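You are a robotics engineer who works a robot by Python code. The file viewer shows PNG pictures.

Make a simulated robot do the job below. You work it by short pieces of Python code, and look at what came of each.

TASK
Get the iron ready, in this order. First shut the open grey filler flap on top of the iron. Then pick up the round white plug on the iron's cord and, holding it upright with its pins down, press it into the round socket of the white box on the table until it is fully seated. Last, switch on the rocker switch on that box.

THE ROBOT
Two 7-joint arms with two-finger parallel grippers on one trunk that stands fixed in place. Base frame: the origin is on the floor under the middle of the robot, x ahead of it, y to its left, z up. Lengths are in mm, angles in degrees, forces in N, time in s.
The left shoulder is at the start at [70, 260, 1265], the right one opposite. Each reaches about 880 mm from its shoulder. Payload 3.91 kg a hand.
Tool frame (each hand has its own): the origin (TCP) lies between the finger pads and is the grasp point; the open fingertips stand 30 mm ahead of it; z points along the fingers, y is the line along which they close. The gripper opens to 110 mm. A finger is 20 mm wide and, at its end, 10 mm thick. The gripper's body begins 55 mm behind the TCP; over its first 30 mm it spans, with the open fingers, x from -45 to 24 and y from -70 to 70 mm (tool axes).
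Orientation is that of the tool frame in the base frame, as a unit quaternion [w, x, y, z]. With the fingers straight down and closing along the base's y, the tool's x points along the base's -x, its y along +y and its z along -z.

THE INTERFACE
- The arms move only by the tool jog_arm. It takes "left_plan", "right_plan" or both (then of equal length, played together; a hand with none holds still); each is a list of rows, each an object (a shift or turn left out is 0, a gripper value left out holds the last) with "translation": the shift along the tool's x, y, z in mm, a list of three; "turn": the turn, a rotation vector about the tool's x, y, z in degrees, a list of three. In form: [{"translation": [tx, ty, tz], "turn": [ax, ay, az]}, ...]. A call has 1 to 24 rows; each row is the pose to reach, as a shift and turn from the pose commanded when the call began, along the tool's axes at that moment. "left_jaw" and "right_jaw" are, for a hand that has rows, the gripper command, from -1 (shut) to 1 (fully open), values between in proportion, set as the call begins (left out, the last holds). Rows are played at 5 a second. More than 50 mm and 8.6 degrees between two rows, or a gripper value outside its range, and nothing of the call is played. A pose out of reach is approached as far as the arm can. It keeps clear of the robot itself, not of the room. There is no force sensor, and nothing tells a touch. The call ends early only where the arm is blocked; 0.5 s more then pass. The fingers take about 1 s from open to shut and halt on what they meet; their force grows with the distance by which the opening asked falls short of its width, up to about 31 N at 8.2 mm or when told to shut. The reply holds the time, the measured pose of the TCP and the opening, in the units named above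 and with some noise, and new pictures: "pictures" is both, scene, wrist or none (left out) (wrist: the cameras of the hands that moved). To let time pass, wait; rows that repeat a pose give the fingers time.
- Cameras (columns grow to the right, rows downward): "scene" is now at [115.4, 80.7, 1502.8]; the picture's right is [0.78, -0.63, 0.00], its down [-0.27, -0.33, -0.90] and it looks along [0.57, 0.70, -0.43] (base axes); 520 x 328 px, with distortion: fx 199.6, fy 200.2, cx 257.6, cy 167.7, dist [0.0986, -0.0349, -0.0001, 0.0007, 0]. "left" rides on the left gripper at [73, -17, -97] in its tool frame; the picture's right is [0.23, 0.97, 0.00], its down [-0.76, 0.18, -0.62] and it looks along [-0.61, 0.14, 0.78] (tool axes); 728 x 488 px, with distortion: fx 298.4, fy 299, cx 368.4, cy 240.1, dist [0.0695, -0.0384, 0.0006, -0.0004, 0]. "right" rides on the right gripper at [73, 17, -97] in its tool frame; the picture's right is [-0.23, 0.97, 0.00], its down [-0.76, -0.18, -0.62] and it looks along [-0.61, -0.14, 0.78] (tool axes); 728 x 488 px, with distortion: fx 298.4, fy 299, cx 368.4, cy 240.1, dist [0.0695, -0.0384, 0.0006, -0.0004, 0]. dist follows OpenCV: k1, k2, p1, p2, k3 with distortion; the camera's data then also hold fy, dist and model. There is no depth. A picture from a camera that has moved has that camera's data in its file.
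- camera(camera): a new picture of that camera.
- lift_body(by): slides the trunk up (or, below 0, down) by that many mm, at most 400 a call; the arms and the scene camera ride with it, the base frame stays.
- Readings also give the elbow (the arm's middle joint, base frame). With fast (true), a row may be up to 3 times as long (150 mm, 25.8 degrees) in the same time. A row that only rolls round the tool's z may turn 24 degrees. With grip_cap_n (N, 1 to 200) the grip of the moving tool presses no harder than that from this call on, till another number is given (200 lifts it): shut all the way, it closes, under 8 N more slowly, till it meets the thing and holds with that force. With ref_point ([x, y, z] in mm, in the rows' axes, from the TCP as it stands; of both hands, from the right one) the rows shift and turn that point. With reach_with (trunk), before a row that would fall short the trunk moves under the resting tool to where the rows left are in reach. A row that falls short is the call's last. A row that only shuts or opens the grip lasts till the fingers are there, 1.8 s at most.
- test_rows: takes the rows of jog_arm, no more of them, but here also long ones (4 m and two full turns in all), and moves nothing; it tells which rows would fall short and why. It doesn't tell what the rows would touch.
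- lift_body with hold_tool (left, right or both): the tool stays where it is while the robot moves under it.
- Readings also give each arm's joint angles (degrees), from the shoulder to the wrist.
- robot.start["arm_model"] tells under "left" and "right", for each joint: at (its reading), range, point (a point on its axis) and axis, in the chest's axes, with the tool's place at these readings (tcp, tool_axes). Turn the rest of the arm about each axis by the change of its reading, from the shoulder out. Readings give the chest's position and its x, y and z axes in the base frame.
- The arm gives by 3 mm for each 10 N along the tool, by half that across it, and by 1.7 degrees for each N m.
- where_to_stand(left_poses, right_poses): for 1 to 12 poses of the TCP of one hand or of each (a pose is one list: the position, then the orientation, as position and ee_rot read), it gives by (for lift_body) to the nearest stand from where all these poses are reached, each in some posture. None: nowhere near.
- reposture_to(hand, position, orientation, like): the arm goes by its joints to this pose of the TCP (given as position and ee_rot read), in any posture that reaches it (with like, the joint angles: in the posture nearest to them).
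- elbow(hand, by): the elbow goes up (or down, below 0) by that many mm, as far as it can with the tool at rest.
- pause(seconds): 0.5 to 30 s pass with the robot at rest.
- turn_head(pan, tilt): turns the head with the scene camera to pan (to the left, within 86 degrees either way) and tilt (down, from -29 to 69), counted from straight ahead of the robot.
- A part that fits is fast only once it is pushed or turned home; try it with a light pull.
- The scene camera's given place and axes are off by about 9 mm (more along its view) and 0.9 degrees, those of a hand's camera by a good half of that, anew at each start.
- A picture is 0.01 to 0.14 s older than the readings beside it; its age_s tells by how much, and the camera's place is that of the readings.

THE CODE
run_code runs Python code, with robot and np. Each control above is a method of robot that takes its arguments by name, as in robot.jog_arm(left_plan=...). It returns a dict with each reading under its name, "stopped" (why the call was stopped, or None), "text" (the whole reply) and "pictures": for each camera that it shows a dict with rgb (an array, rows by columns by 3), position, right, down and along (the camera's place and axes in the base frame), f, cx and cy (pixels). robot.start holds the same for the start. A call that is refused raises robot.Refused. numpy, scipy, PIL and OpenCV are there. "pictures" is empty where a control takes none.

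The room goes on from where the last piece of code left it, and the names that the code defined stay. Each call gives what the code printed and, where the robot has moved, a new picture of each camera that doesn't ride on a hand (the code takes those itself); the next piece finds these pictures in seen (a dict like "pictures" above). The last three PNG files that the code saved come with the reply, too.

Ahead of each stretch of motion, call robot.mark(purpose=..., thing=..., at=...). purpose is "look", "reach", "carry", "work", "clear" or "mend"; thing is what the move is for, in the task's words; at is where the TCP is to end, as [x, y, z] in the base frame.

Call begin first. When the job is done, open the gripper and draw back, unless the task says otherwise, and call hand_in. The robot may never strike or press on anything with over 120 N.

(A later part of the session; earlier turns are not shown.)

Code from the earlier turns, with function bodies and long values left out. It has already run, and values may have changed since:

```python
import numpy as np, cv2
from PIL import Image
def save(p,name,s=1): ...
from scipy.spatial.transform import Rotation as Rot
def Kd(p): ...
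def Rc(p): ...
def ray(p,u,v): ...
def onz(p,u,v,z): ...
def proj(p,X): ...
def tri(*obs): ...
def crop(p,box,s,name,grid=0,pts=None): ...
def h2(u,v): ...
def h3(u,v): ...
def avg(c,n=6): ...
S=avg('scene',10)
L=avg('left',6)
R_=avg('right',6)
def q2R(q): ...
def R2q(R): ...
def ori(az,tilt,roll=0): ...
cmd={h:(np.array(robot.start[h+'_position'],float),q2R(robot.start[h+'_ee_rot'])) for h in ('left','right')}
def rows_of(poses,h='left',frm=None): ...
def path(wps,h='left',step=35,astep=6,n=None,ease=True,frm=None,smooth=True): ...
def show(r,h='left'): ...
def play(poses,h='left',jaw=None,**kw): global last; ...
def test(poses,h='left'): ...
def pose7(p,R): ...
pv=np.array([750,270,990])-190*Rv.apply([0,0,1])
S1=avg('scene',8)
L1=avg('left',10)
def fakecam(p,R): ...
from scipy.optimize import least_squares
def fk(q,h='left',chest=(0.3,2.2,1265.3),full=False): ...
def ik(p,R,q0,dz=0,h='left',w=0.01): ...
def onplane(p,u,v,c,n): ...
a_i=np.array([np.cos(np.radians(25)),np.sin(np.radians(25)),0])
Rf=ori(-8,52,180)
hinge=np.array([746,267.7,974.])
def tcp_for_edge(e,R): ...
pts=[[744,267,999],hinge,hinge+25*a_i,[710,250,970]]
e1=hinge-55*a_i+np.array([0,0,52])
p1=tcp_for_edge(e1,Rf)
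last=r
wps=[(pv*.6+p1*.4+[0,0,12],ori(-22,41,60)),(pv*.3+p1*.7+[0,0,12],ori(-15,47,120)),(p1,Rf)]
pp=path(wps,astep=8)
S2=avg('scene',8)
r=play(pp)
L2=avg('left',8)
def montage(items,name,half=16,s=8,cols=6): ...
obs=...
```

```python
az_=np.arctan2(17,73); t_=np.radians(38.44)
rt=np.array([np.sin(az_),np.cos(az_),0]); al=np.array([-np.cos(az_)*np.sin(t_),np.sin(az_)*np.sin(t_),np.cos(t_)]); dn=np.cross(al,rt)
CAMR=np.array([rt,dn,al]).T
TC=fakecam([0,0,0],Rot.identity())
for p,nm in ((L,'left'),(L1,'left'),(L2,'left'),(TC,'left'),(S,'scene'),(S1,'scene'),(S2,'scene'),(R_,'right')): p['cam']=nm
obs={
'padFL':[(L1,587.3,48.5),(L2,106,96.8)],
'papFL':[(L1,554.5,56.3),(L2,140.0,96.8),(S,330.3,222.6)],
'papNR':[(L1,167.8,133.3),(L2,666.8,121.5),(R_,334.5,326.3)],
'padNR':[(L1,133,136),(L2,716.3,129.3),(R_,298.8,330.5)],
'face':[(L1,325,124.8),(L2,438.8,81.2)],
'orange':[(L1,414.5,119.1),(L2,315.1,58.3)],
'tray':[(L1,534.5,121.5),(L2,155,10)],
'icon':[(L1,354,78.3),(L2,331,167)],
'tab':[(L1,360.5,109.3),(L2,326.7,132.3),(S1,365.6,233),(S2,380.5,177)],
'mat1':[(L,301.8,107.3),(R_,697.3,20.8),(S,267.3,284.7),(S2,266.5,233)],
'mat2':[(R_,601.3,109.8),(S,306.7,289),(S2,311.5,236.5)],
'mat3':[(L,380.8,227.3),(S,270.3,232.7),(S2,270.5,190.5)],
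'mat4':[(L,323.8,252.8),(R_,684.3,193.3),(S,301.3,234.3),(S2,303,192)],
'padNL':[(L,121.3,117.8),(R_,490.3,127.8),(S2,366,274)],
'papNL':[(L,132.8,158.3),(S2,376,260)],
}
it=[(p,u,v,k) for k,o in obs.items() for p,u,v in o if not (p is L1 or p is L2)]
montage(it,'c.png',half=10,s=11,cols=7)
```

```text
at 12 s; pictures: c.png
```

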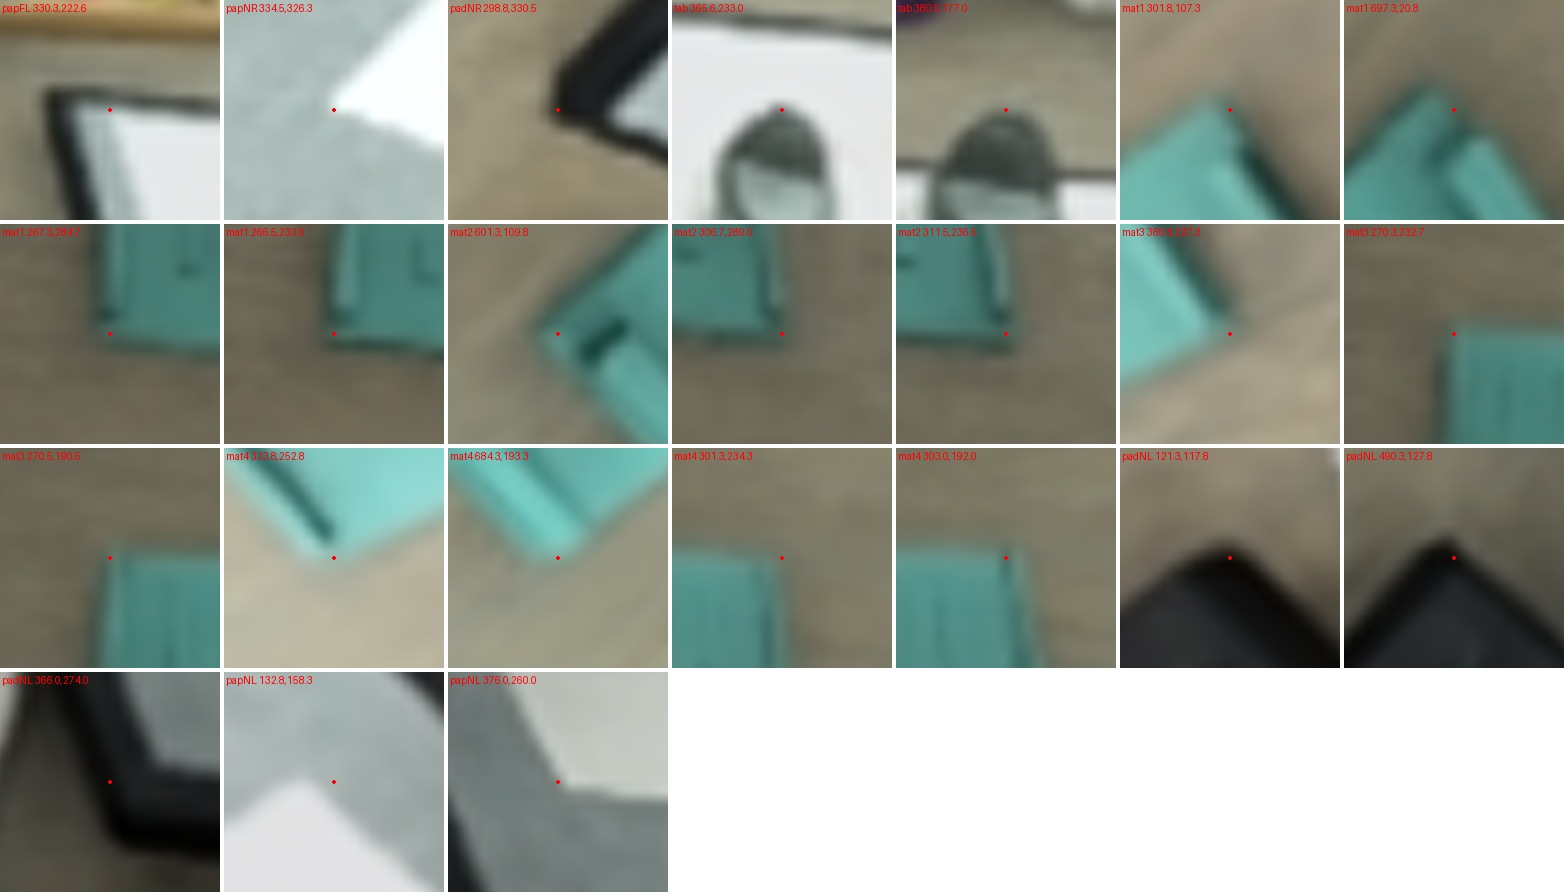

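```python
obs.update({
'papFL':[(L1,554.5,56.3),(L2,140.0,96.8),(S,329.7,222.4)],
'papNR':[(L1,167.8,133.3),(L2,666.8,121.5),(R_,334.0,325.8)],
'padNR':[(L1,133,136),(L2,716.3,129.3),(R_,298.2,331.2)],
'mat1':[(L,301.1,105.6),(R_,695.3,18.5),(S,266.4,285.2),(S2,266.2,233.2)],
'mat2':[(R_,599.2,109.9),(S,307.2,289.3),(S2,312.3,237)],
'mat3':[(L,381.8,226.6),(S,270.0,232.1),(S2,270.5,189.9)],
'mat4':[(L,323.3,253.9),(R_,683.3,194.5),(S,300.7,234.2),(S2,304.2,191.4)],
'padNL':[(L,121.4,116.2),(R_,489.7,125.7),(S2,366.3,279.5)],
'papNL':[(L,129.8,157.8),(S2,376.6,260.5)],
})
fing=[([10,-54.9,30],242.3,143.7),([-10,-54.9,30],243.5,183.5),([10,54.9,30],485.7,196.8),([-10,54.9,30],467.5,228.5),([10,0,30],370,172.3)]
planes=[['papFL','papNR','face','orange','papNL'],['mat1','mat2','mat3','mat4']]
CAL={'left':np.zeros(6),'right':np.zeros(6),'scene':np.zeros(6)}
def cor(p,cal=None,extra=None):
    d=(cal or CAL)[p['cam']].copy()
    if extra is not None: d=d+extra
    R=Rc(p); q_=dict(p); q_['position']=np.array(p['position'])+R@d[:3]
    M=R@Rot.from_rotvec(np.radians(d[3:])).as_matrix()
    q_['right'],q_['down'],q_['along']=M.T; return q_
def BA(obs,planes,fing,verbose=True):
    names=list(obs); views=[]
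    for o in obs.values():
        for p,u,v in o:
            if not any(p is w for w in views): views.append(p)
    vi=lambda p:[i for i,w in enumerate(views) if w is p][0]
    X0=np.array([tri(*[(cor(p),u,v) for p,u,v in obs[k]])[0] for k in names])
    byv=[[(names.index(k),u,v) for k in names for p,u,v in obs[k] if p is w] for w in views]
    nv=len(views)
    def unpack(x): return dict(left=x[:6],right=x[6:12],scene=x[12:18]),x[18:20],x[20:20+6*nv].reshape(-1,6),x[20+6*nv:].reshape(-1,3)
    def f(x,det=False):
        cal,fg,ex,X=unpack(x); res=[];D=[]
        for i,w in enumerate(views):
            idx=[b[0] for b in byv[i]]; e=proj(cor(w,cal,ex[i]),X[idx])-np.array([b[1:] for b in byv[i]])
            res.append(e.ravel()/0.5); D+=[(names[j],i,ee.round(1).tolist()) for j,ee in zip(idx,e)]
        F=np.array([a for a,_,_ in fing],float); F[:,0]*=1+fg[0]/10; F[:,2]+=fg[1]
        e=proj(cor(TC,cal),F)-np.array([[u,v] for _,u,v in fing]); res.append(e.ravel()/0.7); D.append(e.round(1).tolist())
        res+=[fg/np.array([1,.7]),cal['left']/np.array([3,3,4,.4,.4,.4]),cal['right']/np.array([3,3,4,.4,.4,.4]),cal['scene']/np.array([5,5,8,.6,.6,.6]),(ex/np.array([.6,.6,.6,.08,.08,.08])).ravel()]
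        for pl in planes:
            z=X[[names.index(k) for k in pl],2]; res.append((z-z.mean())/.5)
        return D if det else np.concatenate(res)
    x0=np.r_[CAL['left'],CAL['right'],CAL['scene'],0,0,np.zeros(6*nv),X0.ravel()]
    s=least_squares(f,x0,loss='soft_l1',f_scale=2,x_scale='jac')
    cal,fg,ex,X=unpack(s.x)
    sd=np.sqrt(np.diag(np.linalg.inv(s.jac.T@s.jac)))
    if verbose:
        print('cost',s.cost,{k:v.round(2) for k,v in cal.items()},'sd left',sd[:6].round(2),'fg',fg.round(2))
        D=f(s.x,True); print([d for d in D[:-1] if np.abs(d[2]).max()>0.8],D[-1])
        for k,x_,s_ in zip(names,X,sd[20+6*nv:].reshape(-1,3)): print(k,x_.round(1),s_.round(1))
    return cal,dict(zip(names,X))
cal,PT=BA(obs,planes,fing)
```

```text
cost 19.410198240007723 {'left': array([ 1.36,  2.98,  6.65,  0.06, -0.09, -0.2 ]), 'right': array([-0.52, -0.98, 12.46,  0.59, -0.43,  0.08]), 'scene': array([-3.2 , -2.17, -6.88,  0.38,  0.88,  1.13])} sd left [0.28 0.53 0.67 0.1  0.09 0.12] fg [-0.56 -0.28]
[] [[-0.1, -0.3], [0.1, 0.0], [-0.9, 0.2], [-0.2, 0.2], [0.8, 0.1]]
padFL [847.2 469.  866.2] [2.2 1.4 2.4]
papFL [849.8 439.3 868.1] [1.9 1.  2. ]
papNR [ 902.8 -202.   868.1] [2.5 3.4 2. ]
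padNR [ 904.  -296.7  866.8] [2.8 4.5 2.4]
face [917.7 127.1 868.2] [2.2 1.4 2. ]
orange [924.4 274.8 868.2] [2.3 0.8 2. ]
tray [948.5 437.9 873.2] [3.2 1.4 2.7]
icon [744.4 257.8 970.7] [1.4 0.7 1.9]
tab [757.2 262.2 992.3] [1.5 0.7 1.7]
mat1 [423.5 416.4 858.1] [1.4 1.1 2.8]
mat2 [515.5 317.9 858.2] [1.9 1.2 2.8]
mat3 [602.2 583.6 858.2] [2.3 1.6 2.9]
mat4 [695.9 486.  858.3] [2.6 1.3 2.8]
padNL [500.5 166.8 857.9] [1.5 1.4 2.3]
papNL [560.  170.1 868.2] [1.7 1.4 2. ]
at 12 s; pictures: none, as the robot has not moved
```

```python
CAL=cal
c1,c2,cs,cs2=cor(L1),cor(L2),cor(S1),cor(S2)
hr=tri((c1,354.8,92),(c2,342,148.5)); hl=tri((c1,376.5,81),(c2,306,156)); print('hinge ends',hr,hl)
print('nose',tri((c1,384.5,104.3),(c2,311,117)))
print('btn rear',tri((c1,341,61.5),(c2,339,194)))
print('icon base line',tri((c1,347.3,76),(c2,339.8,172.6)),tri((c1,355.3,71.3),(c2,327.8,175.4)))
print('swivel top',tri((cs,366,255),(cs2,383.7,189.7)))
print('heel screws',tri((cs,349.3,277),(cs2,361.8,222.6)),tri((cs,370.7,285.8),(cs2,387,229.7)))
print('led',tri((c1,333.3,50),(cs,364.8,246.8)))
for hd in (20,22,24):
    a=np.array([np.cos(np.radians(hd)),np.sin(np.radians(hd)),0]); n=np.array([-a[1],a[0],0]); c=PT['icon']
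    print('heading',hd)
    for nm,uv in dict(h0=(292,0),led=(333.3,50),btn_rear=(341,61.5),icon=(354,78.3),btn_front=(364,85.5),hinge=(366,87.5),tip=(360.5,109.5),holec=(378,95.5),rim=(382,101),nose=(384.5,104.3)).items():
        X=onplane(c1,*uv,c,n); print(' ',nm,X.round(1),'s',round(float((X-c)@a),1),proj(c2,X).round(1))
print('lamp ends',tri((cs,293,129),(cs2,297,66)))
print('plug',tri((cs,234.7,197.3),(cs2,232,162)), onz(cs,234.7,197.3,874))
```

```text
hinge ends (array([760.7, 251.1, 968.9]), [0.7, 0.7]) (array([751.7, 275.6, 969.5]), [0.4, 0.4])
nose (array([785.8, 273.6, 964. ]), [0.4, 0.4])
btn rear (array([724.6, 252.5, 972.7]), [0.5, 0.5])
icon base line (array([740.6, 252.1, 971.5]), [0.2, 0.2]) (array([738.4, 260.2, 970. ]), [0.2, 0.2])
swivel top (array([ 628.9,  212.5, 1020.7]), [0.4, 0.4])
heel screws (array([628. , 240.8, 900.5]), [0.2, 0.2]) (array([650.1, 186.2, 900.6]), [0.7, 0.7])
led (array([722. , 245.4, 962.8]), [0.2, 0.2])
heading 20
  h0 [677.3 233.4 966. ] s -71.3 [[364.2 264.9]]
  led [717.8 248.1 967.8] s -28.2 [[344.1 205.7]]
  btn_rear [727.2 251.5 970.1] s -18.3 [[339.8 191.4]]
  icon [743.7 257.5 971.9] s -0.7 [[331.9 167.2]]
  btn_front [756.5 262.2 967.9] s 12.9 [[325.4 152.3]]
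  hinge [759.3 263.2 967.7] s 15.9 [[324.1 148.7]]
  tip [757.1 262.4 993.9] s 13.5 [[326.6 130.5]]
  holec [776.4 269.4 961.8] s 34.0 [[316.  130.6]]
  rim [783.1 271.9 962.6] s 41.2 [[313.  121.3]]
  nose [787.3 273.4 963. ] s 45.7 [[311.1 115.5]]
heading 22
  h0 [679.2 231.5 962.7] s -70.3 [[366.2 262.9]]
  led [718.8 247.4 966.6] s -27.6 [[344.9 205. ]]
  btn_rear [727.8 251.1 969.3] s -17.8 [[340.4 191. ]]
  icon [743.7 257.5 971.8] s -0.7 [[331.9 167.1]]
  btn_front [756.  262.4 968.5] s 12.5 [[325.1 152.5]]
  hinge [758.6 263.5 968.4] s 15.4 [[323.6 149. ]]
  tip [756.5 262.7 994.4] s 13.1 [[326.2 130.8]]
  holec [774.8 270.1 963.4] s 32.8 [[315.1 131.2]]
  rim [781.1 272.6 964.5] s 39.6 [[311.8 122.1]]
  nose [785.1 274.2 965.1] s 43.9 [[309.8 116.3]]
heading 24
  h0 [681.1 229.6 959.5] s -69.3 [[368.1 261. ]]
  led [719.8 246.8 965.3] s -27.0 [[345.7 204.4]]
  btn_rear [728.5 250.7 968.5] s -17.4 [[340.9 190.5]]
  icon [743.8 257.5 971.8] s -0.7 [[331.9 167.1]]
  btn_front [755.4 262.7 969.1] s 12.1 [[324.7 152.8]]
  hinge [758.  263.8 969. ] s 14.9 [[323.2 149.3]]
  tip [756.  262.9 994.9] s 12.7 [[325.8 131.1]]
  holec [773.3 270.7 964.8] s 31.7 [[314.2 131.8]]
  rim [779.3 273.3 966.2] s 38.2 [[310.7 122.8]]
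  nose [783.1 275.  967. ] s 42.3 [[308.5 117.1]]
lamp ends (array([ 729.6,  594.1, 1305.8]), [1.0, 1.0])
plug (array([628.5, 902.3, 873.5]), [0.6, 0.6]) [628.54116439 901.23814278 874.        ]
at 12 s; pictures: none, as the robot has not moved
```

```python
a_i=np.array([np.cos(np.radians(21)),np.sin(np.radians(21)),0]); n_i=np.array([-a_i[1],a_i[0],0])
hinge=np.array([758,263,967.])
Rf2=ori(-10,49,180)
def E(s,z,lat=-3,R=None): return tcp_for_edge(hinge+s*a_i+lat*n_i+np.array([0,0,z]),R or Rf2)
pp=path([(E(-30,20),Rf2)],n=4)
for s,z in [(-20,17.5),(-10,17),(0,16.5),(8,15),(14,12),(17.5,8),(19,4),(19,1),(19,-1.5),(19,-3),(19,-3)]: pp.append((E(s,z),Rf2))
t=test(pp)
if 'every row' in t['text']:
    robot.mark(purpose='work',thing='grey filler flap on the iron',at=[float(x) for x in pp[-1][0]])
    r=play(pp)
    L3=avg('left',5);L3['cam']='left';S3=avg('scene',6);S3['cam']='scene'
    crop(L3,(280,100,460,280),6,'a.png',10); crop(S3,(340,140,420,245),10,'b.png',10)
```

```text
every row is in reach
t 14.8 stopped None pos [759.7 268.2 997.7] err [-1.3 -1.6  6.5] rot err [ 0.  -0.9 -0.2] grip 0.0
  joints [-64.8, 146.2, 68.8, 80.1, -46.8, -8.7, -52.3] elbow [374.9, 445.1, 1176.2] chest [0.6, -0.3, 1044.3]
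at 15 s; pictures: scene, a.png, b.png
```

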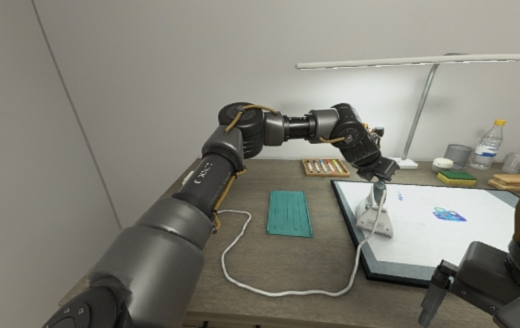

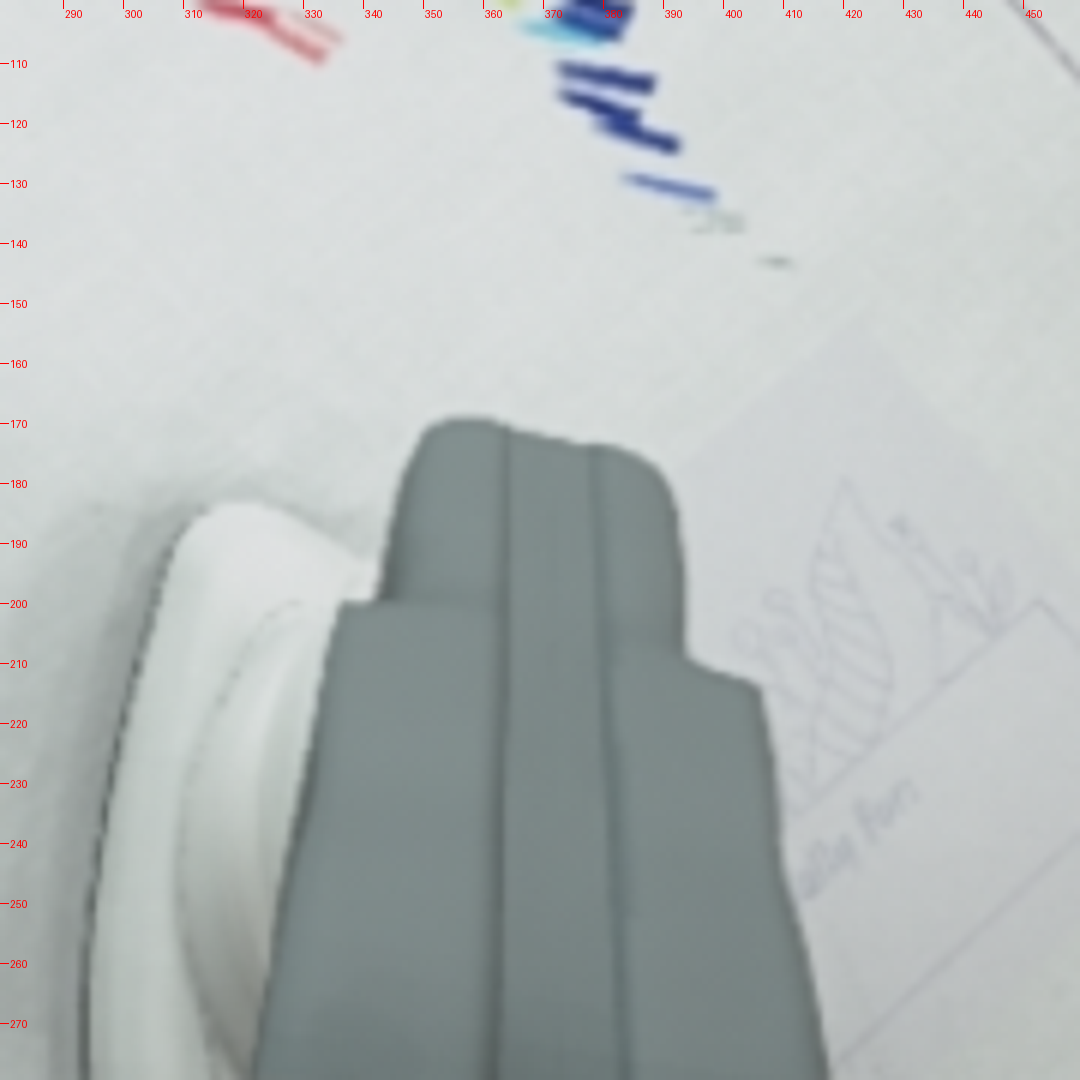

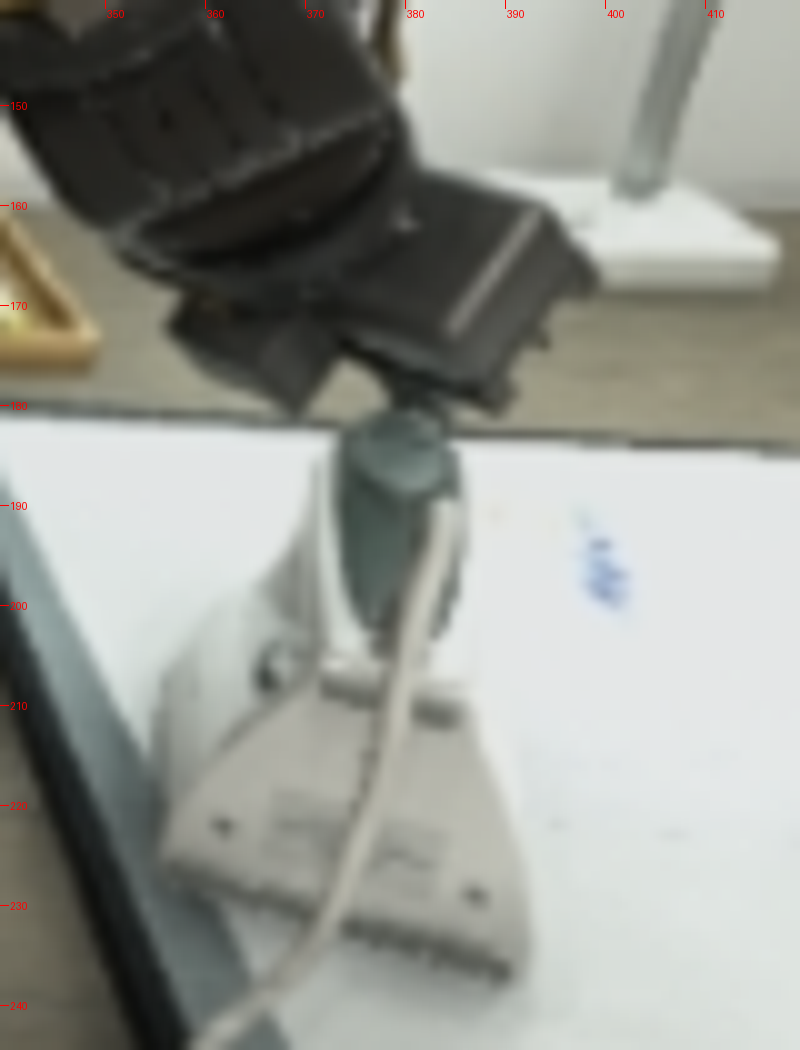

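```python
p0,Rr=cmd['left']
pB=np.array([690,350,1025.]); RB=ori(2,55,180)
pp=path([(p0+[-6,1,24],Rr),(p0+[-28,22,38],ori(-7,51,180)),(pB,RB)],step=24)
print(proj(fakecam(pB,RB),[hinge,hinge+25*a_i]))
t=test(pp)
if 'every row' in t['text']:
    robot.mark(purpose='clear',thing='grey filler flap on the iron',at=[float(x) for x in pB])
    r=play(pp)
    L4=avg('left',8);L4['cam']='left';S4=avg('scene',6);S4['cam']='scene'
    u,v=proj(cor(L4),hinge+8*a_i)[0].astype(int)
    save(L4,'a.png',2); crop(L4,(u-50,v-50,u+50,v+50),10,'b.png',10); crop(S4,(350,165,410,245),12,'c.png',10)
```

```text
[[490.5421118  194.39108487]
 [480.52134929 162.04537531]]
every row is in reach
t 16.7 stopped None pos [ 689.9  349.1 1027. ] err [-0.1 -0.9  2. ] rot err [-0.1 -0.  -0. ] grip 0.0
  joints [-54.8, 134.1, 63.7, 100.0, -53.0, -21.0, -37.9] elbow [310.7, 512.4, 1197.5] chest [1.0, 0.3, 1044.3]
at 17 s; pictures: scene, a.png, b.png, c.png
```

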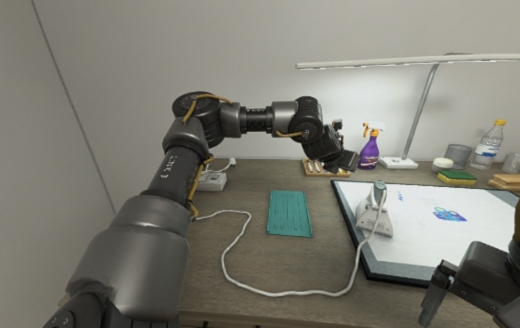

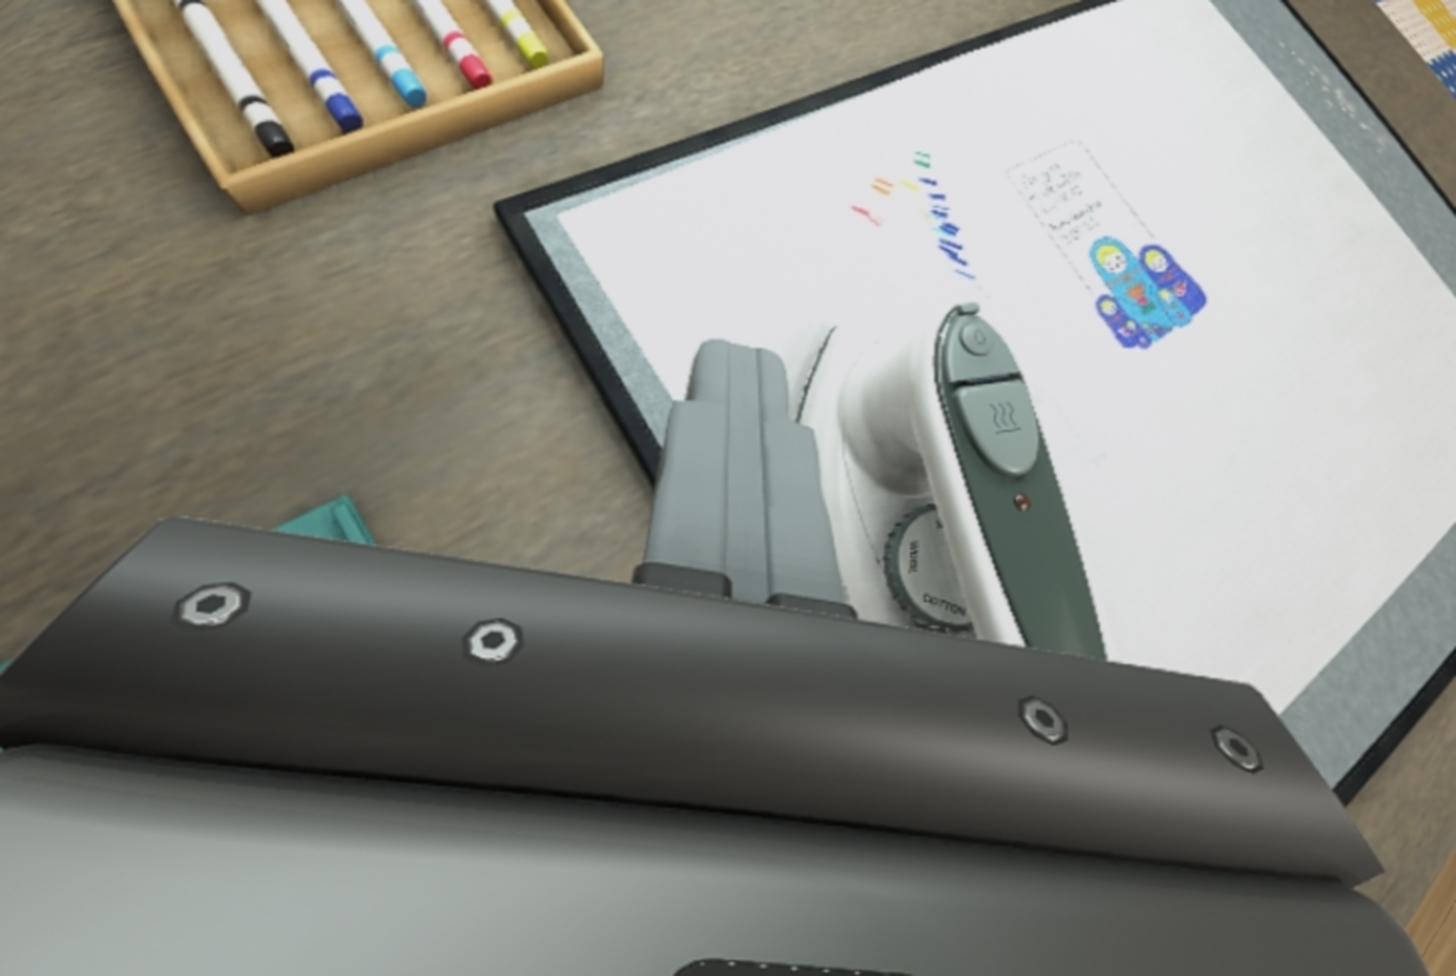

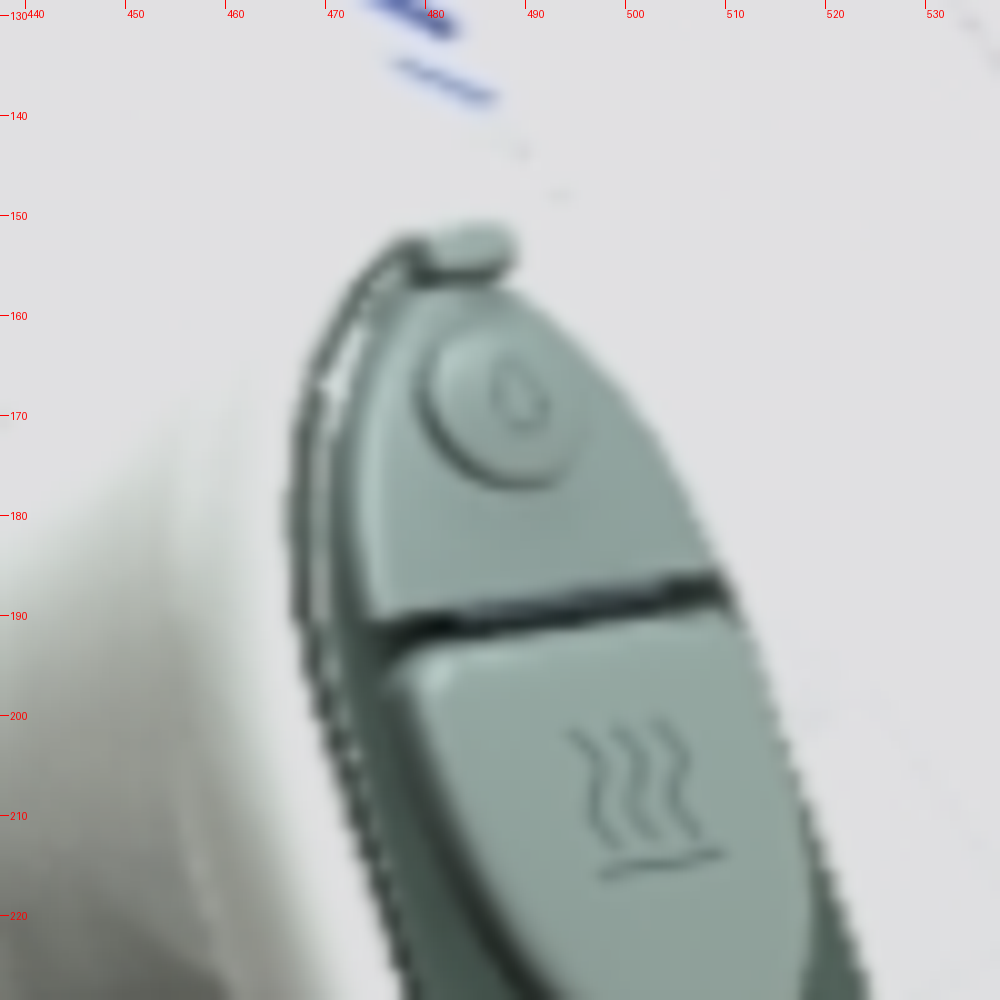

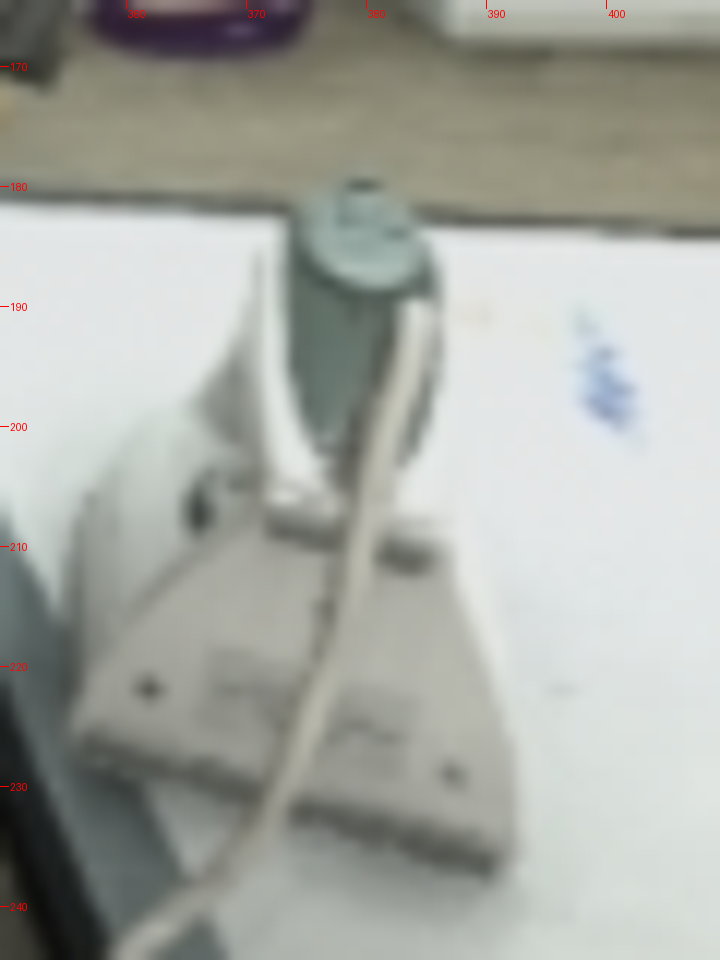

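```python
c4=cor(L4)
for nm,uv in dict(led=(510.3,250.8),icon=(501.3,207.5),btnfront=(494,191.5),flaprear=(492,187.5),flapmid=(490.5,181),drop=(489.3,168),flapfront=(483.5,158),tab=(484.7,153),nose=(478,152.3)).items():
    X=onplane(c4,*uv,PT['icon'],n_i); print(nm,X.round(1),'s',round(float((X-hinge)@a_i),1))
print('icon',tri((c4,501.3,207.5),(c2,331,167),(c1,354,78.3)))
print('nose',tri((c1,384.5,104.3),(c2,311,117),(c4,478,152.5)))
c0=cor(L)
print('box',[onz(c0,u,v,z).round().tolist() for u,v,z in [(610,120,890),(493,174,890),(616,176,895),(594,111,856),(484.5,167,856)]])
print('socket holes',onz(c0,573.7,171,896),onz(c0,588.6,164.4,896))
print('box corners',tri((c0,610,120),(cs,190,224.5)),tri((c0,493,174),(cs,225.5,226)),tri((c0,484.5,167),(cs,225.5,232.5)))
print('cord',[onz(c0,u,v,z).round().tolist() for u,v,z in [(586,125,890),(572,165,899),(560,197,899),(535,217,880),(527,235,860)]])
print('cord scene',[onz(cs,u,v,z).round().tolist() for u,v,z in [(222,211,860),(230,205,860),(233,200,868),(234.7,197.3,874)]])
qq=np.array(last['left_joint angles'])
for dz in (-220,-280,-340):
  for t in (50,60,70,80):
    s,e=ik(np.array([628,902,880]),ori(49,t,180),qq,dz,w=.003); print(dz,t,s.round(),round(e,1))
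crop(S4,(190,148,250,195),16,'a.png',5)
```

```text
led [718.8 247.9 966.2] s -42.0
icon [745.2 258.1 970.4] s -13.7
btnfront [756.8 262.5 968.4] s -1.3
flaprear [759.8 263.7 967.6] s 1.9
flapmid [764.1 265.3 968.1] s 6.5
drop [771.8 268.3 970.7] s 14.8
flapfront [780.3 271.6 968.2] s 23.9
tab [782.4 272.4 970.8] s 26.1
nose [786.5 273.9 964.5] s 30.5
icon (array([744.6, 257.8, 970.8]), [0.6, 0.4, 0.8])
nose (array([786.4, 273.6, 963.7]), [0.2, 0.7, 0.5])
box [[338.0, 831.0, 890.0], [445.0, 717.0, 890.0], [406.0, 893.0, 895.0], [337.0, 827.0, 856.0], [449.0, 716.0, 856.0]]
socket holes [412.04387594 826.27502388 896.        ] [398.22492742 840.33549444 896.        ]
box corners (array([337.4, 824.6, 897.1]), [0.2, 0.2]) (array([447.5, 713.7, 894.1]), [4.4, 4.4]) (array([450. , 716.3, 855.7]), [0.7, 0.7])
cord [[351.0, 804.0, 890.0], [403.0, 815.0, 899.0], [454.0, 832.0, 899.0], [506.0, 831.0, 880.0], [556.0, 855.0, 860.0]]
cord scene [[518.0, 857.0, 860.0], [578.0, 874.0, 860.0], [611.0, 893.0, 868.0], [629.0, 901.0, 874.0]]
-220 50 [-66. 128.  -3.  42.  -7.   9. -15.] 36.5
-220 60 [-66. 127.  -0.  45.  -6.  -2. -17.] 30.0
-220 70 [-66. 126.   0.  50.  -3. -14. -19.] 30.0
-220 80 [-66. 125.  -0.  53.   0. -24. -20.] 36.6
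-280 50 [-66. 131.  -8.  33.  -6.  19. -10.] 22.1
-280 60 [-66. 130.  -3.  36.  -7.   7. -14.] 11.1
-280 70 [-66. 128.   0.  41.  -6.  -7. -17.] 6.4
-280 80 [-66. 126.   0.  47.  -1. -21. -19.] 9.9
-340 50 [-66. 133. -15.  23.  -2.  30.  -3.] 16.8
-340 60 [-66. 133. -11.  27.  -5.  19.  -7.] 2.1
-340 70 [-66. 121.  37.  35. -20.  -7. -51.] 0.0
-340 80 [-66. 118.  34.  43.  -9. -19. -51.] 0.0
at 17 s; pictures: a.png
```

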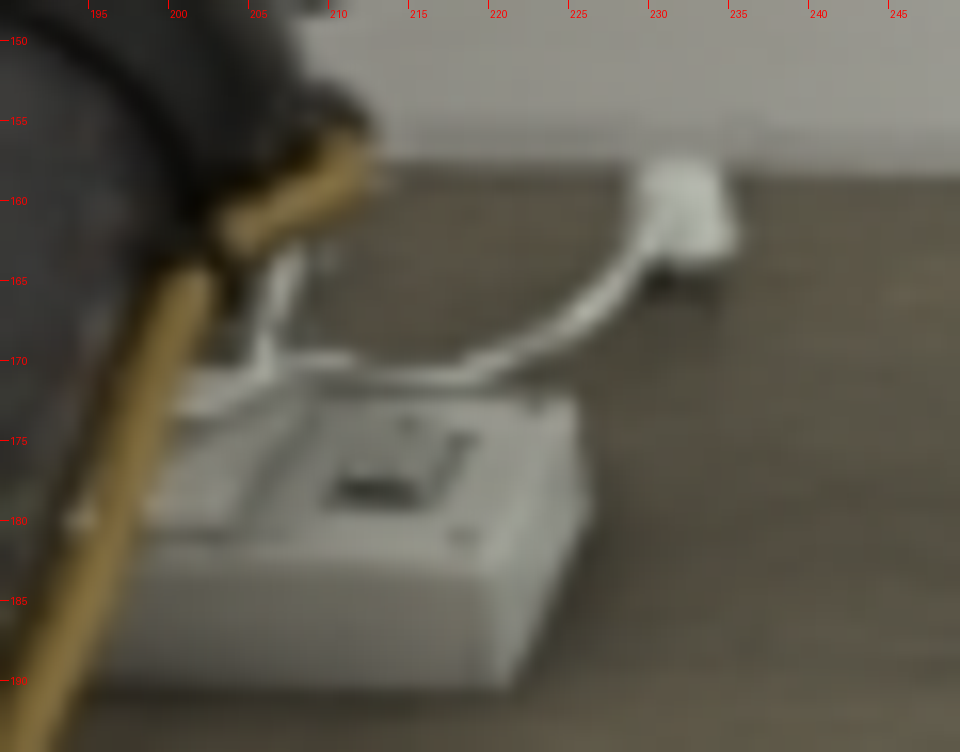

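```python
pC=np.array([548,790,965.]); RC=ori(46,60,180)
pp=path([(np.array([640,580,1010.]),ori(25,58,180)),(pC,RC)],step=42)
print(len(pp),proj(fakecam(pC,RC),[[620,890,875],[405,833,896]]))
t=test(pp)
if 'every row' in t['text']:
    robot.mark(purpose='reach',thing='round white plug',at=[float(x) for x in pC])
    r=play(pp,jaw=0.35)
    L5=avg('left',8);L5['cam']='left'
    u,v=proj(cor(L5),[622,895,878])[0].astype(int)
    save(L5,'a.png',2); crop(L5,(u-60,v-60,u+60,v+60),8,'b.png',10)
```

```text
13 [[342.87993036 136.46279359]
 [ 42.12113052 374.61727581]]
every row is in reach
t 19.8 stopped None pos [547.7 790.8 964.3] err [-0.3  0.8 -0.7] rot err [-0.  -0.  -0.2] grip 74.0
  joints [-44.4, 99.8, 47.7, 81.7, -46.3, -33.1, -57.8] elbow [147.0, 630.1, 1096.1] chest [-0.2, 1.3, 1046.7]
at 20 s; pictures: scene, a.png, b.png
```

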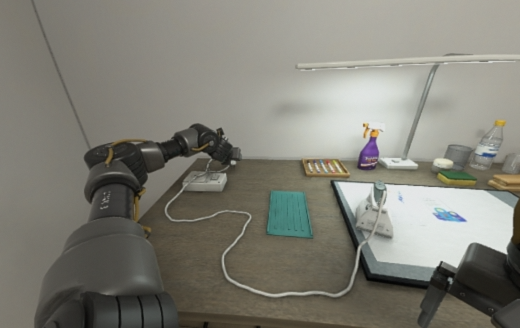

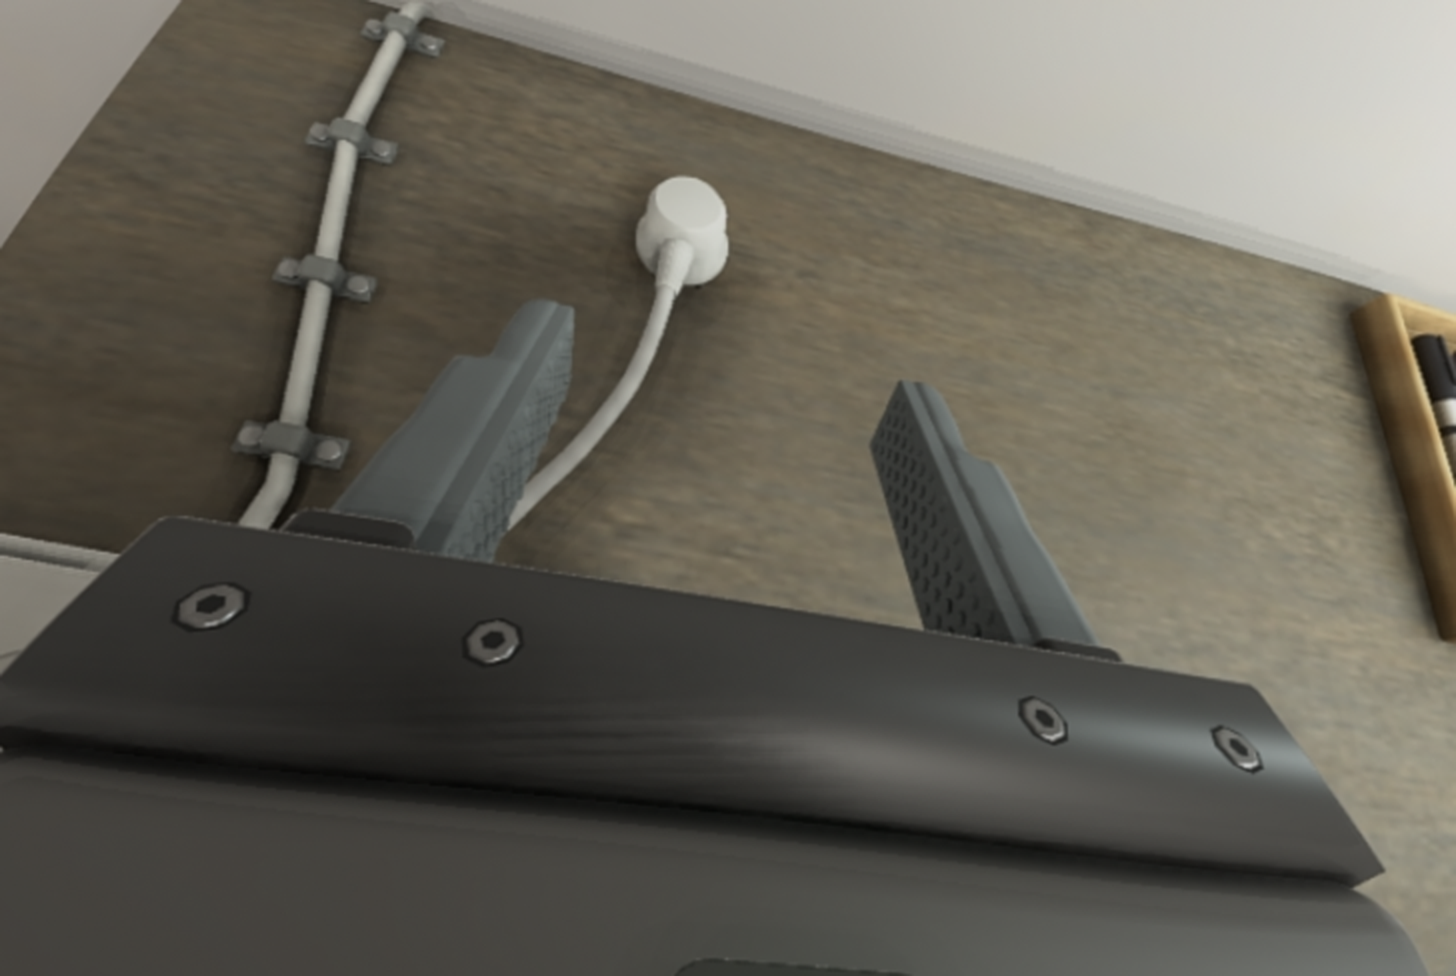

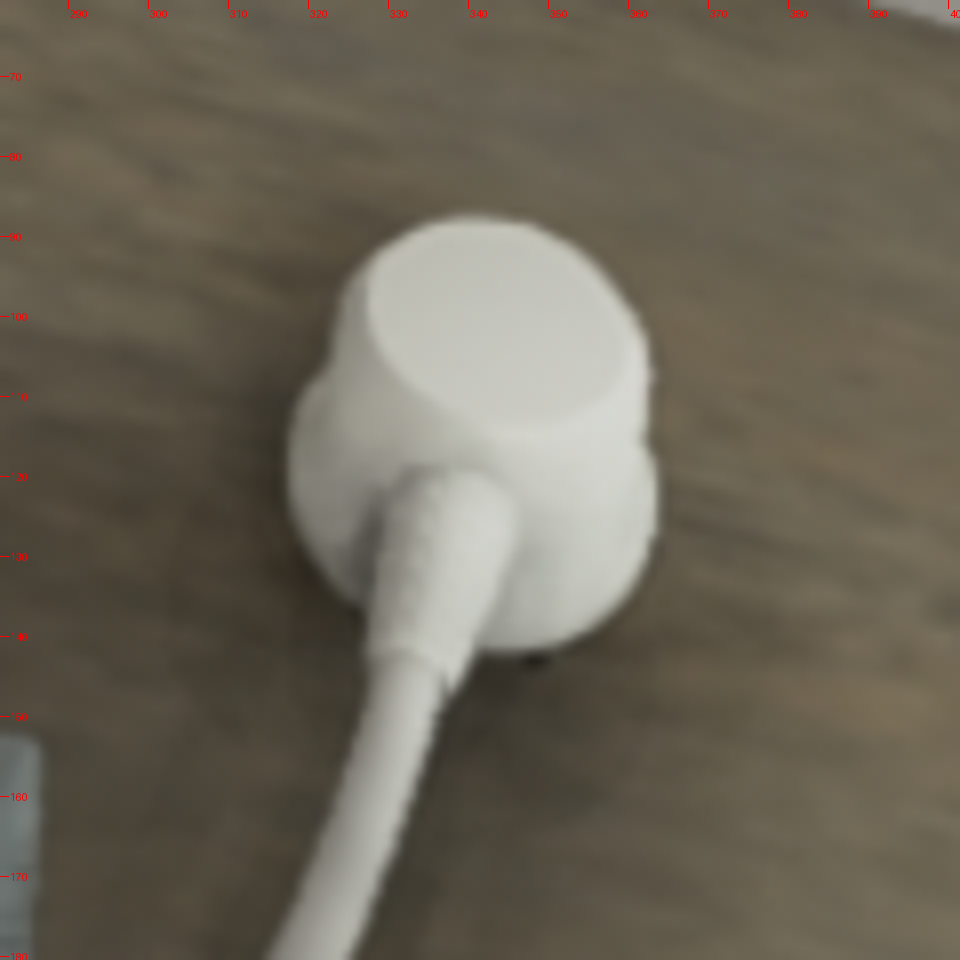

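```python
c5=cor(L5); cs4=cor(S4)
print('top',tri((c5,343.3,101.3),(cs,234.3,195),(cs4,231.5,158)))
print('cord exit',tri((c5,338,124),(cs,233.8,198)))
print('pin on table',onz(c5,348.5,143,856))
scr={'s1L':[(L,583.7,195),(L5,125,218)],'s1R':[(L,568.3,202),(L5,165,225)],
's2L':[(L,598,218.5),(L5,144,134.5)],'s2R':[(L,582.7,224.3),(L5,179,142)],
's3L':[(L,610.3,240),(L5,159,66)],'s3R':[(L,595.5,245),(L5,191.5,74)],
's4L':[(L,614.5,261.3),(L5,186.5,14)],'s4R':[(L,601,265.7),(L5,215.5,21.5)]}
for k,o in scr.items(): print(k,tri(*[(cor(p),u,v) for p,u,v in o]))
montage([(p,u,v,k) for k,o in scr.items() for p,u,v in o],'a.png',half=8,s=12,cols=8)
def enh(p,box,s,name,lo=None,hi=None,grid=10,pts=None):
    q_=dict(p); g=p['rgb'].astype(float); x0,y0,x1,y1=box; sub=g[y0:y1,x0:x1]
    lo=np.percentile(sub,1) if lo is None else lo; hi=np.percentile(sub,99.9) if hi is None else hi
    q_['rgb']=np.clip((g-lo)/(hi-lo)*255,0,255).astype(np.uint8); crop(q_,box,s,name,grid,pts)
L5=avg('left',16);L5['cam']='left';c5=cor(L5)
enh(L5,(305,78,380,160),13,'b.png',lo=130,hi=225,grid=5)
enh(L5,(305,110,380,170),13,'c.png',lo=20,hi=110,grid=5)
```

```text
top (array([623. , 896.6, 896.1]), [1.2, 2.0, 1.4])
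cord exit (array([618.9, 895.9, 876.2]), [0.0, 0.0])
pin on table [627.44154944 888.61277897 856.        ]
s1L (array([459.3, 907.2, 855.2]), [2.5, 2.5])
s1R (array([476.8, 890.1, 855.8]), [2.4, 2.4])
s2L (array([496. , 962.6, 856.2]), [2.3, 2.3])
s2R (array([513.4, 945.9, 855.8]), [2.9, 2.9])
s3L (array([ 531.9, 1013.5,  860.5]), [2.2, 2.2])
s3R (array([549.6, 997.4, 859.4]), [2.8, 2.8])
s4L (array([ 574.6, 1054.2,  864.4]), [2.0, 2.0])
s4R (array([ 592. , 1038.9,  863.5]), [2.4, 2.4])
at 20 s; pictures: a.png, b.png, c.png
```

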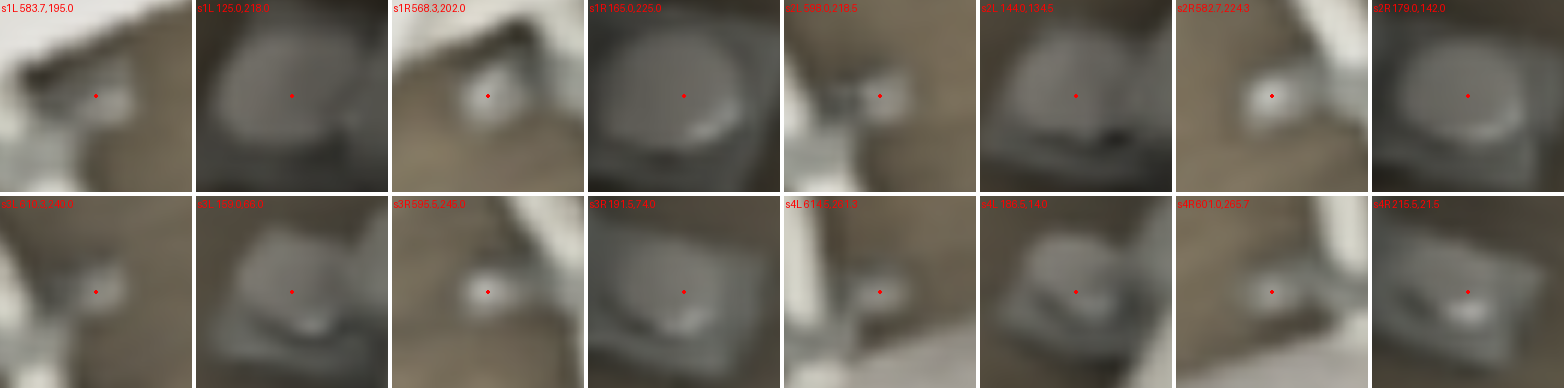

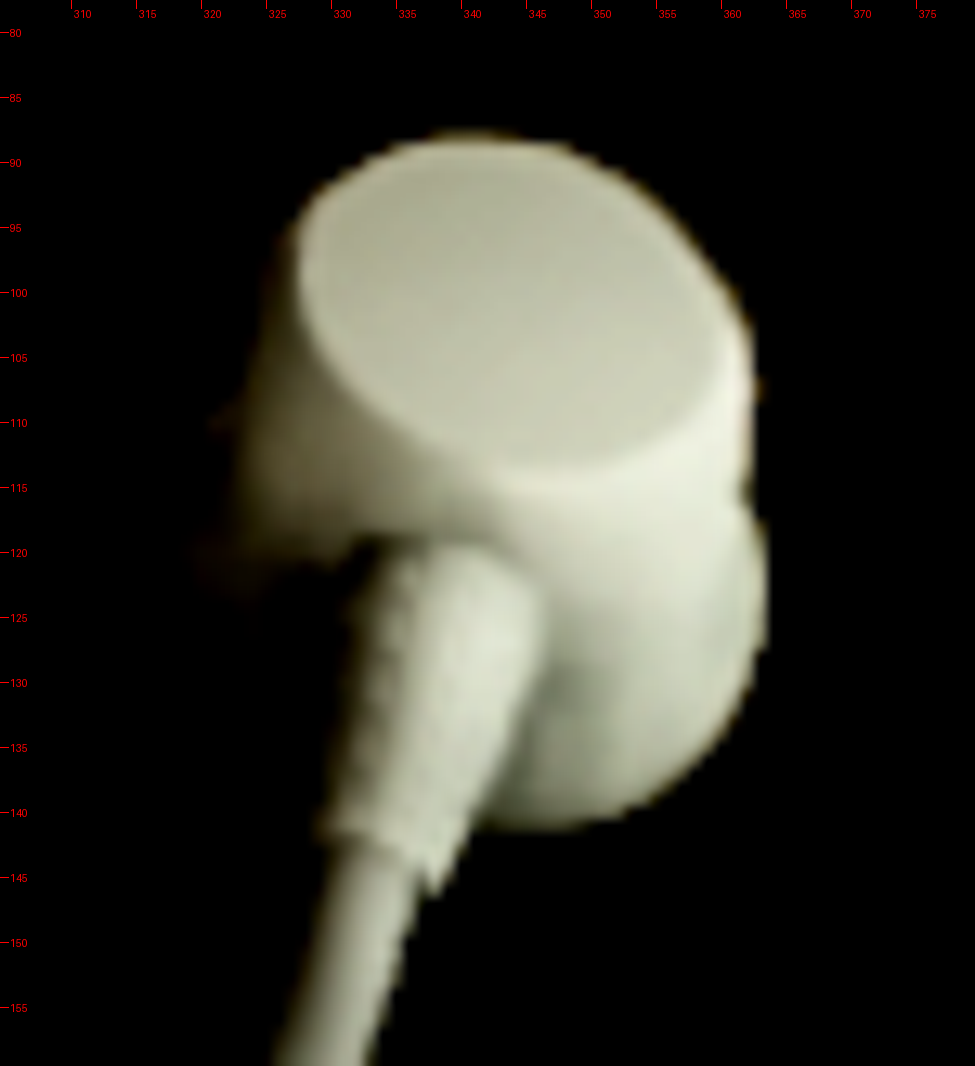

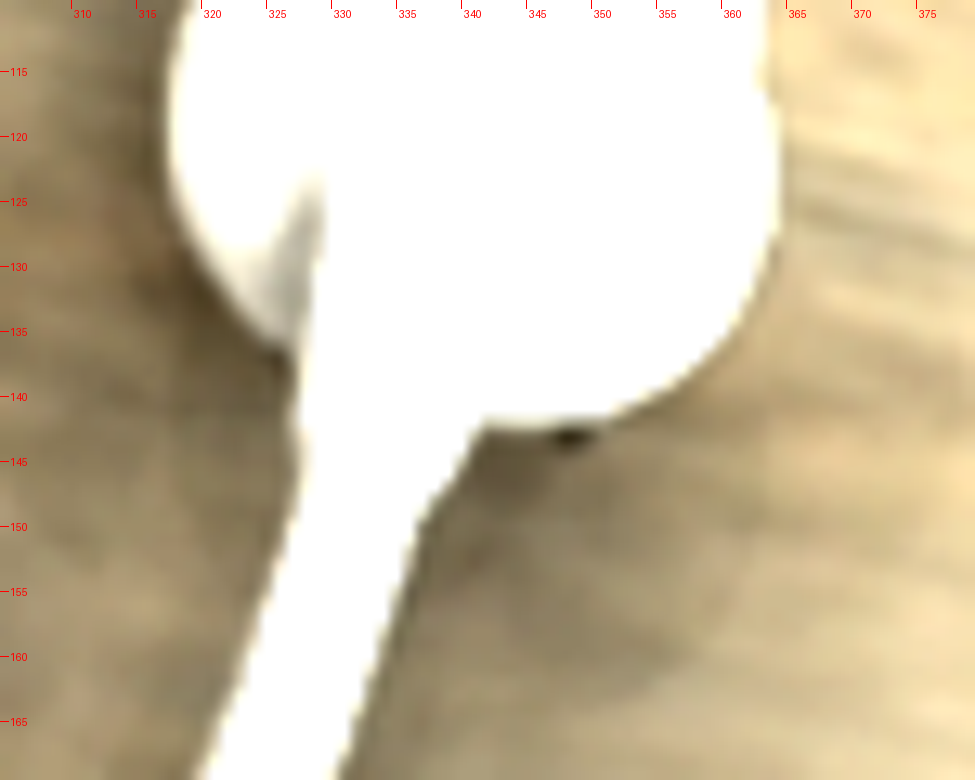

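```python
print('pins',onz(c5,348.5,143,856),onz(c5,326.5,137,856))
from scipy.ndimage import map_coordinates, gaussian_filter
def gray(p): return p['rgb'].astype(float)@np.array([.3,.5,.2])
def edges_radial(p,c,angs,r0,r1,sign=-1,sig=0.6):
    g=gaussian_filter(gray(p),sig); out=[]
    for a in np.radians(angs):
        rr=np.arange(r0,r1,.1); u=c[0]+rr*np.cos(a); v=c[1]+rr*np.sin(a)
        s=map_coordinates(g,[v,u],order=3); d=np.gradient(s)*sign; i=np.argmax(d); out.append((u[i],v[i]))
    return np.array(out)
def rays(p,uv):
    K,d=Kd(p); x=cv2.undistortPointsIter(np.array(uv,float).reshape(-1,1,2),K,d,None,None,(3,50,1e-9))[:,0]
    r=np.c_[x,np.ones(len(x))]@Rc(p).T; return np.array(p['position'],float),r/np.linalg.norm(r,axis=1)[:,None]
sil5=edges_radial(L5,(341,116),np.r_[np.arange(-222,80,4)],15,34)
top5=np.array([(327.3,98),(328,102),(330,106),(333,109.5),(337,112),(342,113.7),(347,114),(352,112.8),(356,110.5),(359,107),(359.8,103.5),(358,98),(354,93.3),(348,90),(341,89),(335,90),(330,92.5)])
crop(L5,(305,78,380,160),13,'b.png',5,np.r_[sil5,top5])
qq=np.array(last['left_joint angles'])
for dz in (-220,-260,-290,-320):
  for t in (55,60,65,70):
    R=ori(46,t,180)
    s,e=ik(np.array([621,896,897])-14*R.apply([0,0,1]),R,qq,dz,w=.003); print(dz,t,s.round(),round(e,1))
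```

```text
pins [627.44154944 888.61277897 856.        ] [614.06887217 902.65397492 856.        ]
-220 55 [-66. 128.  -2.  40.  -6.  10. -17.] 5.0
-220 60 [-66. 127.  -1.  42.  -5.   3. -18.] 0.9
-220 65 [-66. 123.   9.  46.  -7.  -6. -28.] 0.0
-220 70 [-66. 124.   5.  49.  -2. -13. -25.] 0.0
-260 55 [-66. 125.  21.  33. -22.  12. -39.] 0.0
-260 60 [-66. 119.  36.  39. -24.  -1. -51.] 0.0
-260 65 [-66. 116.  39.  45. -20.  -9. -54.] 0.0
-260 70 [-66. 114.  38.  49. -14. -15. -54.] 0.0
-290 55 [-66. 125.  32.  28. -30.  13. -50.] 0.0
-290 60 [-66. 119.  48.  36. -31.  -2. -61.] 0.0
-290 65 [-65. 115.  48.  44. -26. -10. -61.] 0.0
-290 70 [-65. 112.  46.  49. -19. -15. -61.] 0.0
-320 55 [-65. 127.  31.  22. -32.  17. -52.] 0.0
-320 60 [-63. 120.  47.  34. -34.  -0. -63.] 0.0
-320 65 [-61. 116.  48.  43. -29.  -9. -63.] 0.0
-320 70 [-61. 113.  46.  48. -23. -14. -63.] 0.0
at 20 s; pictures: b.png
```

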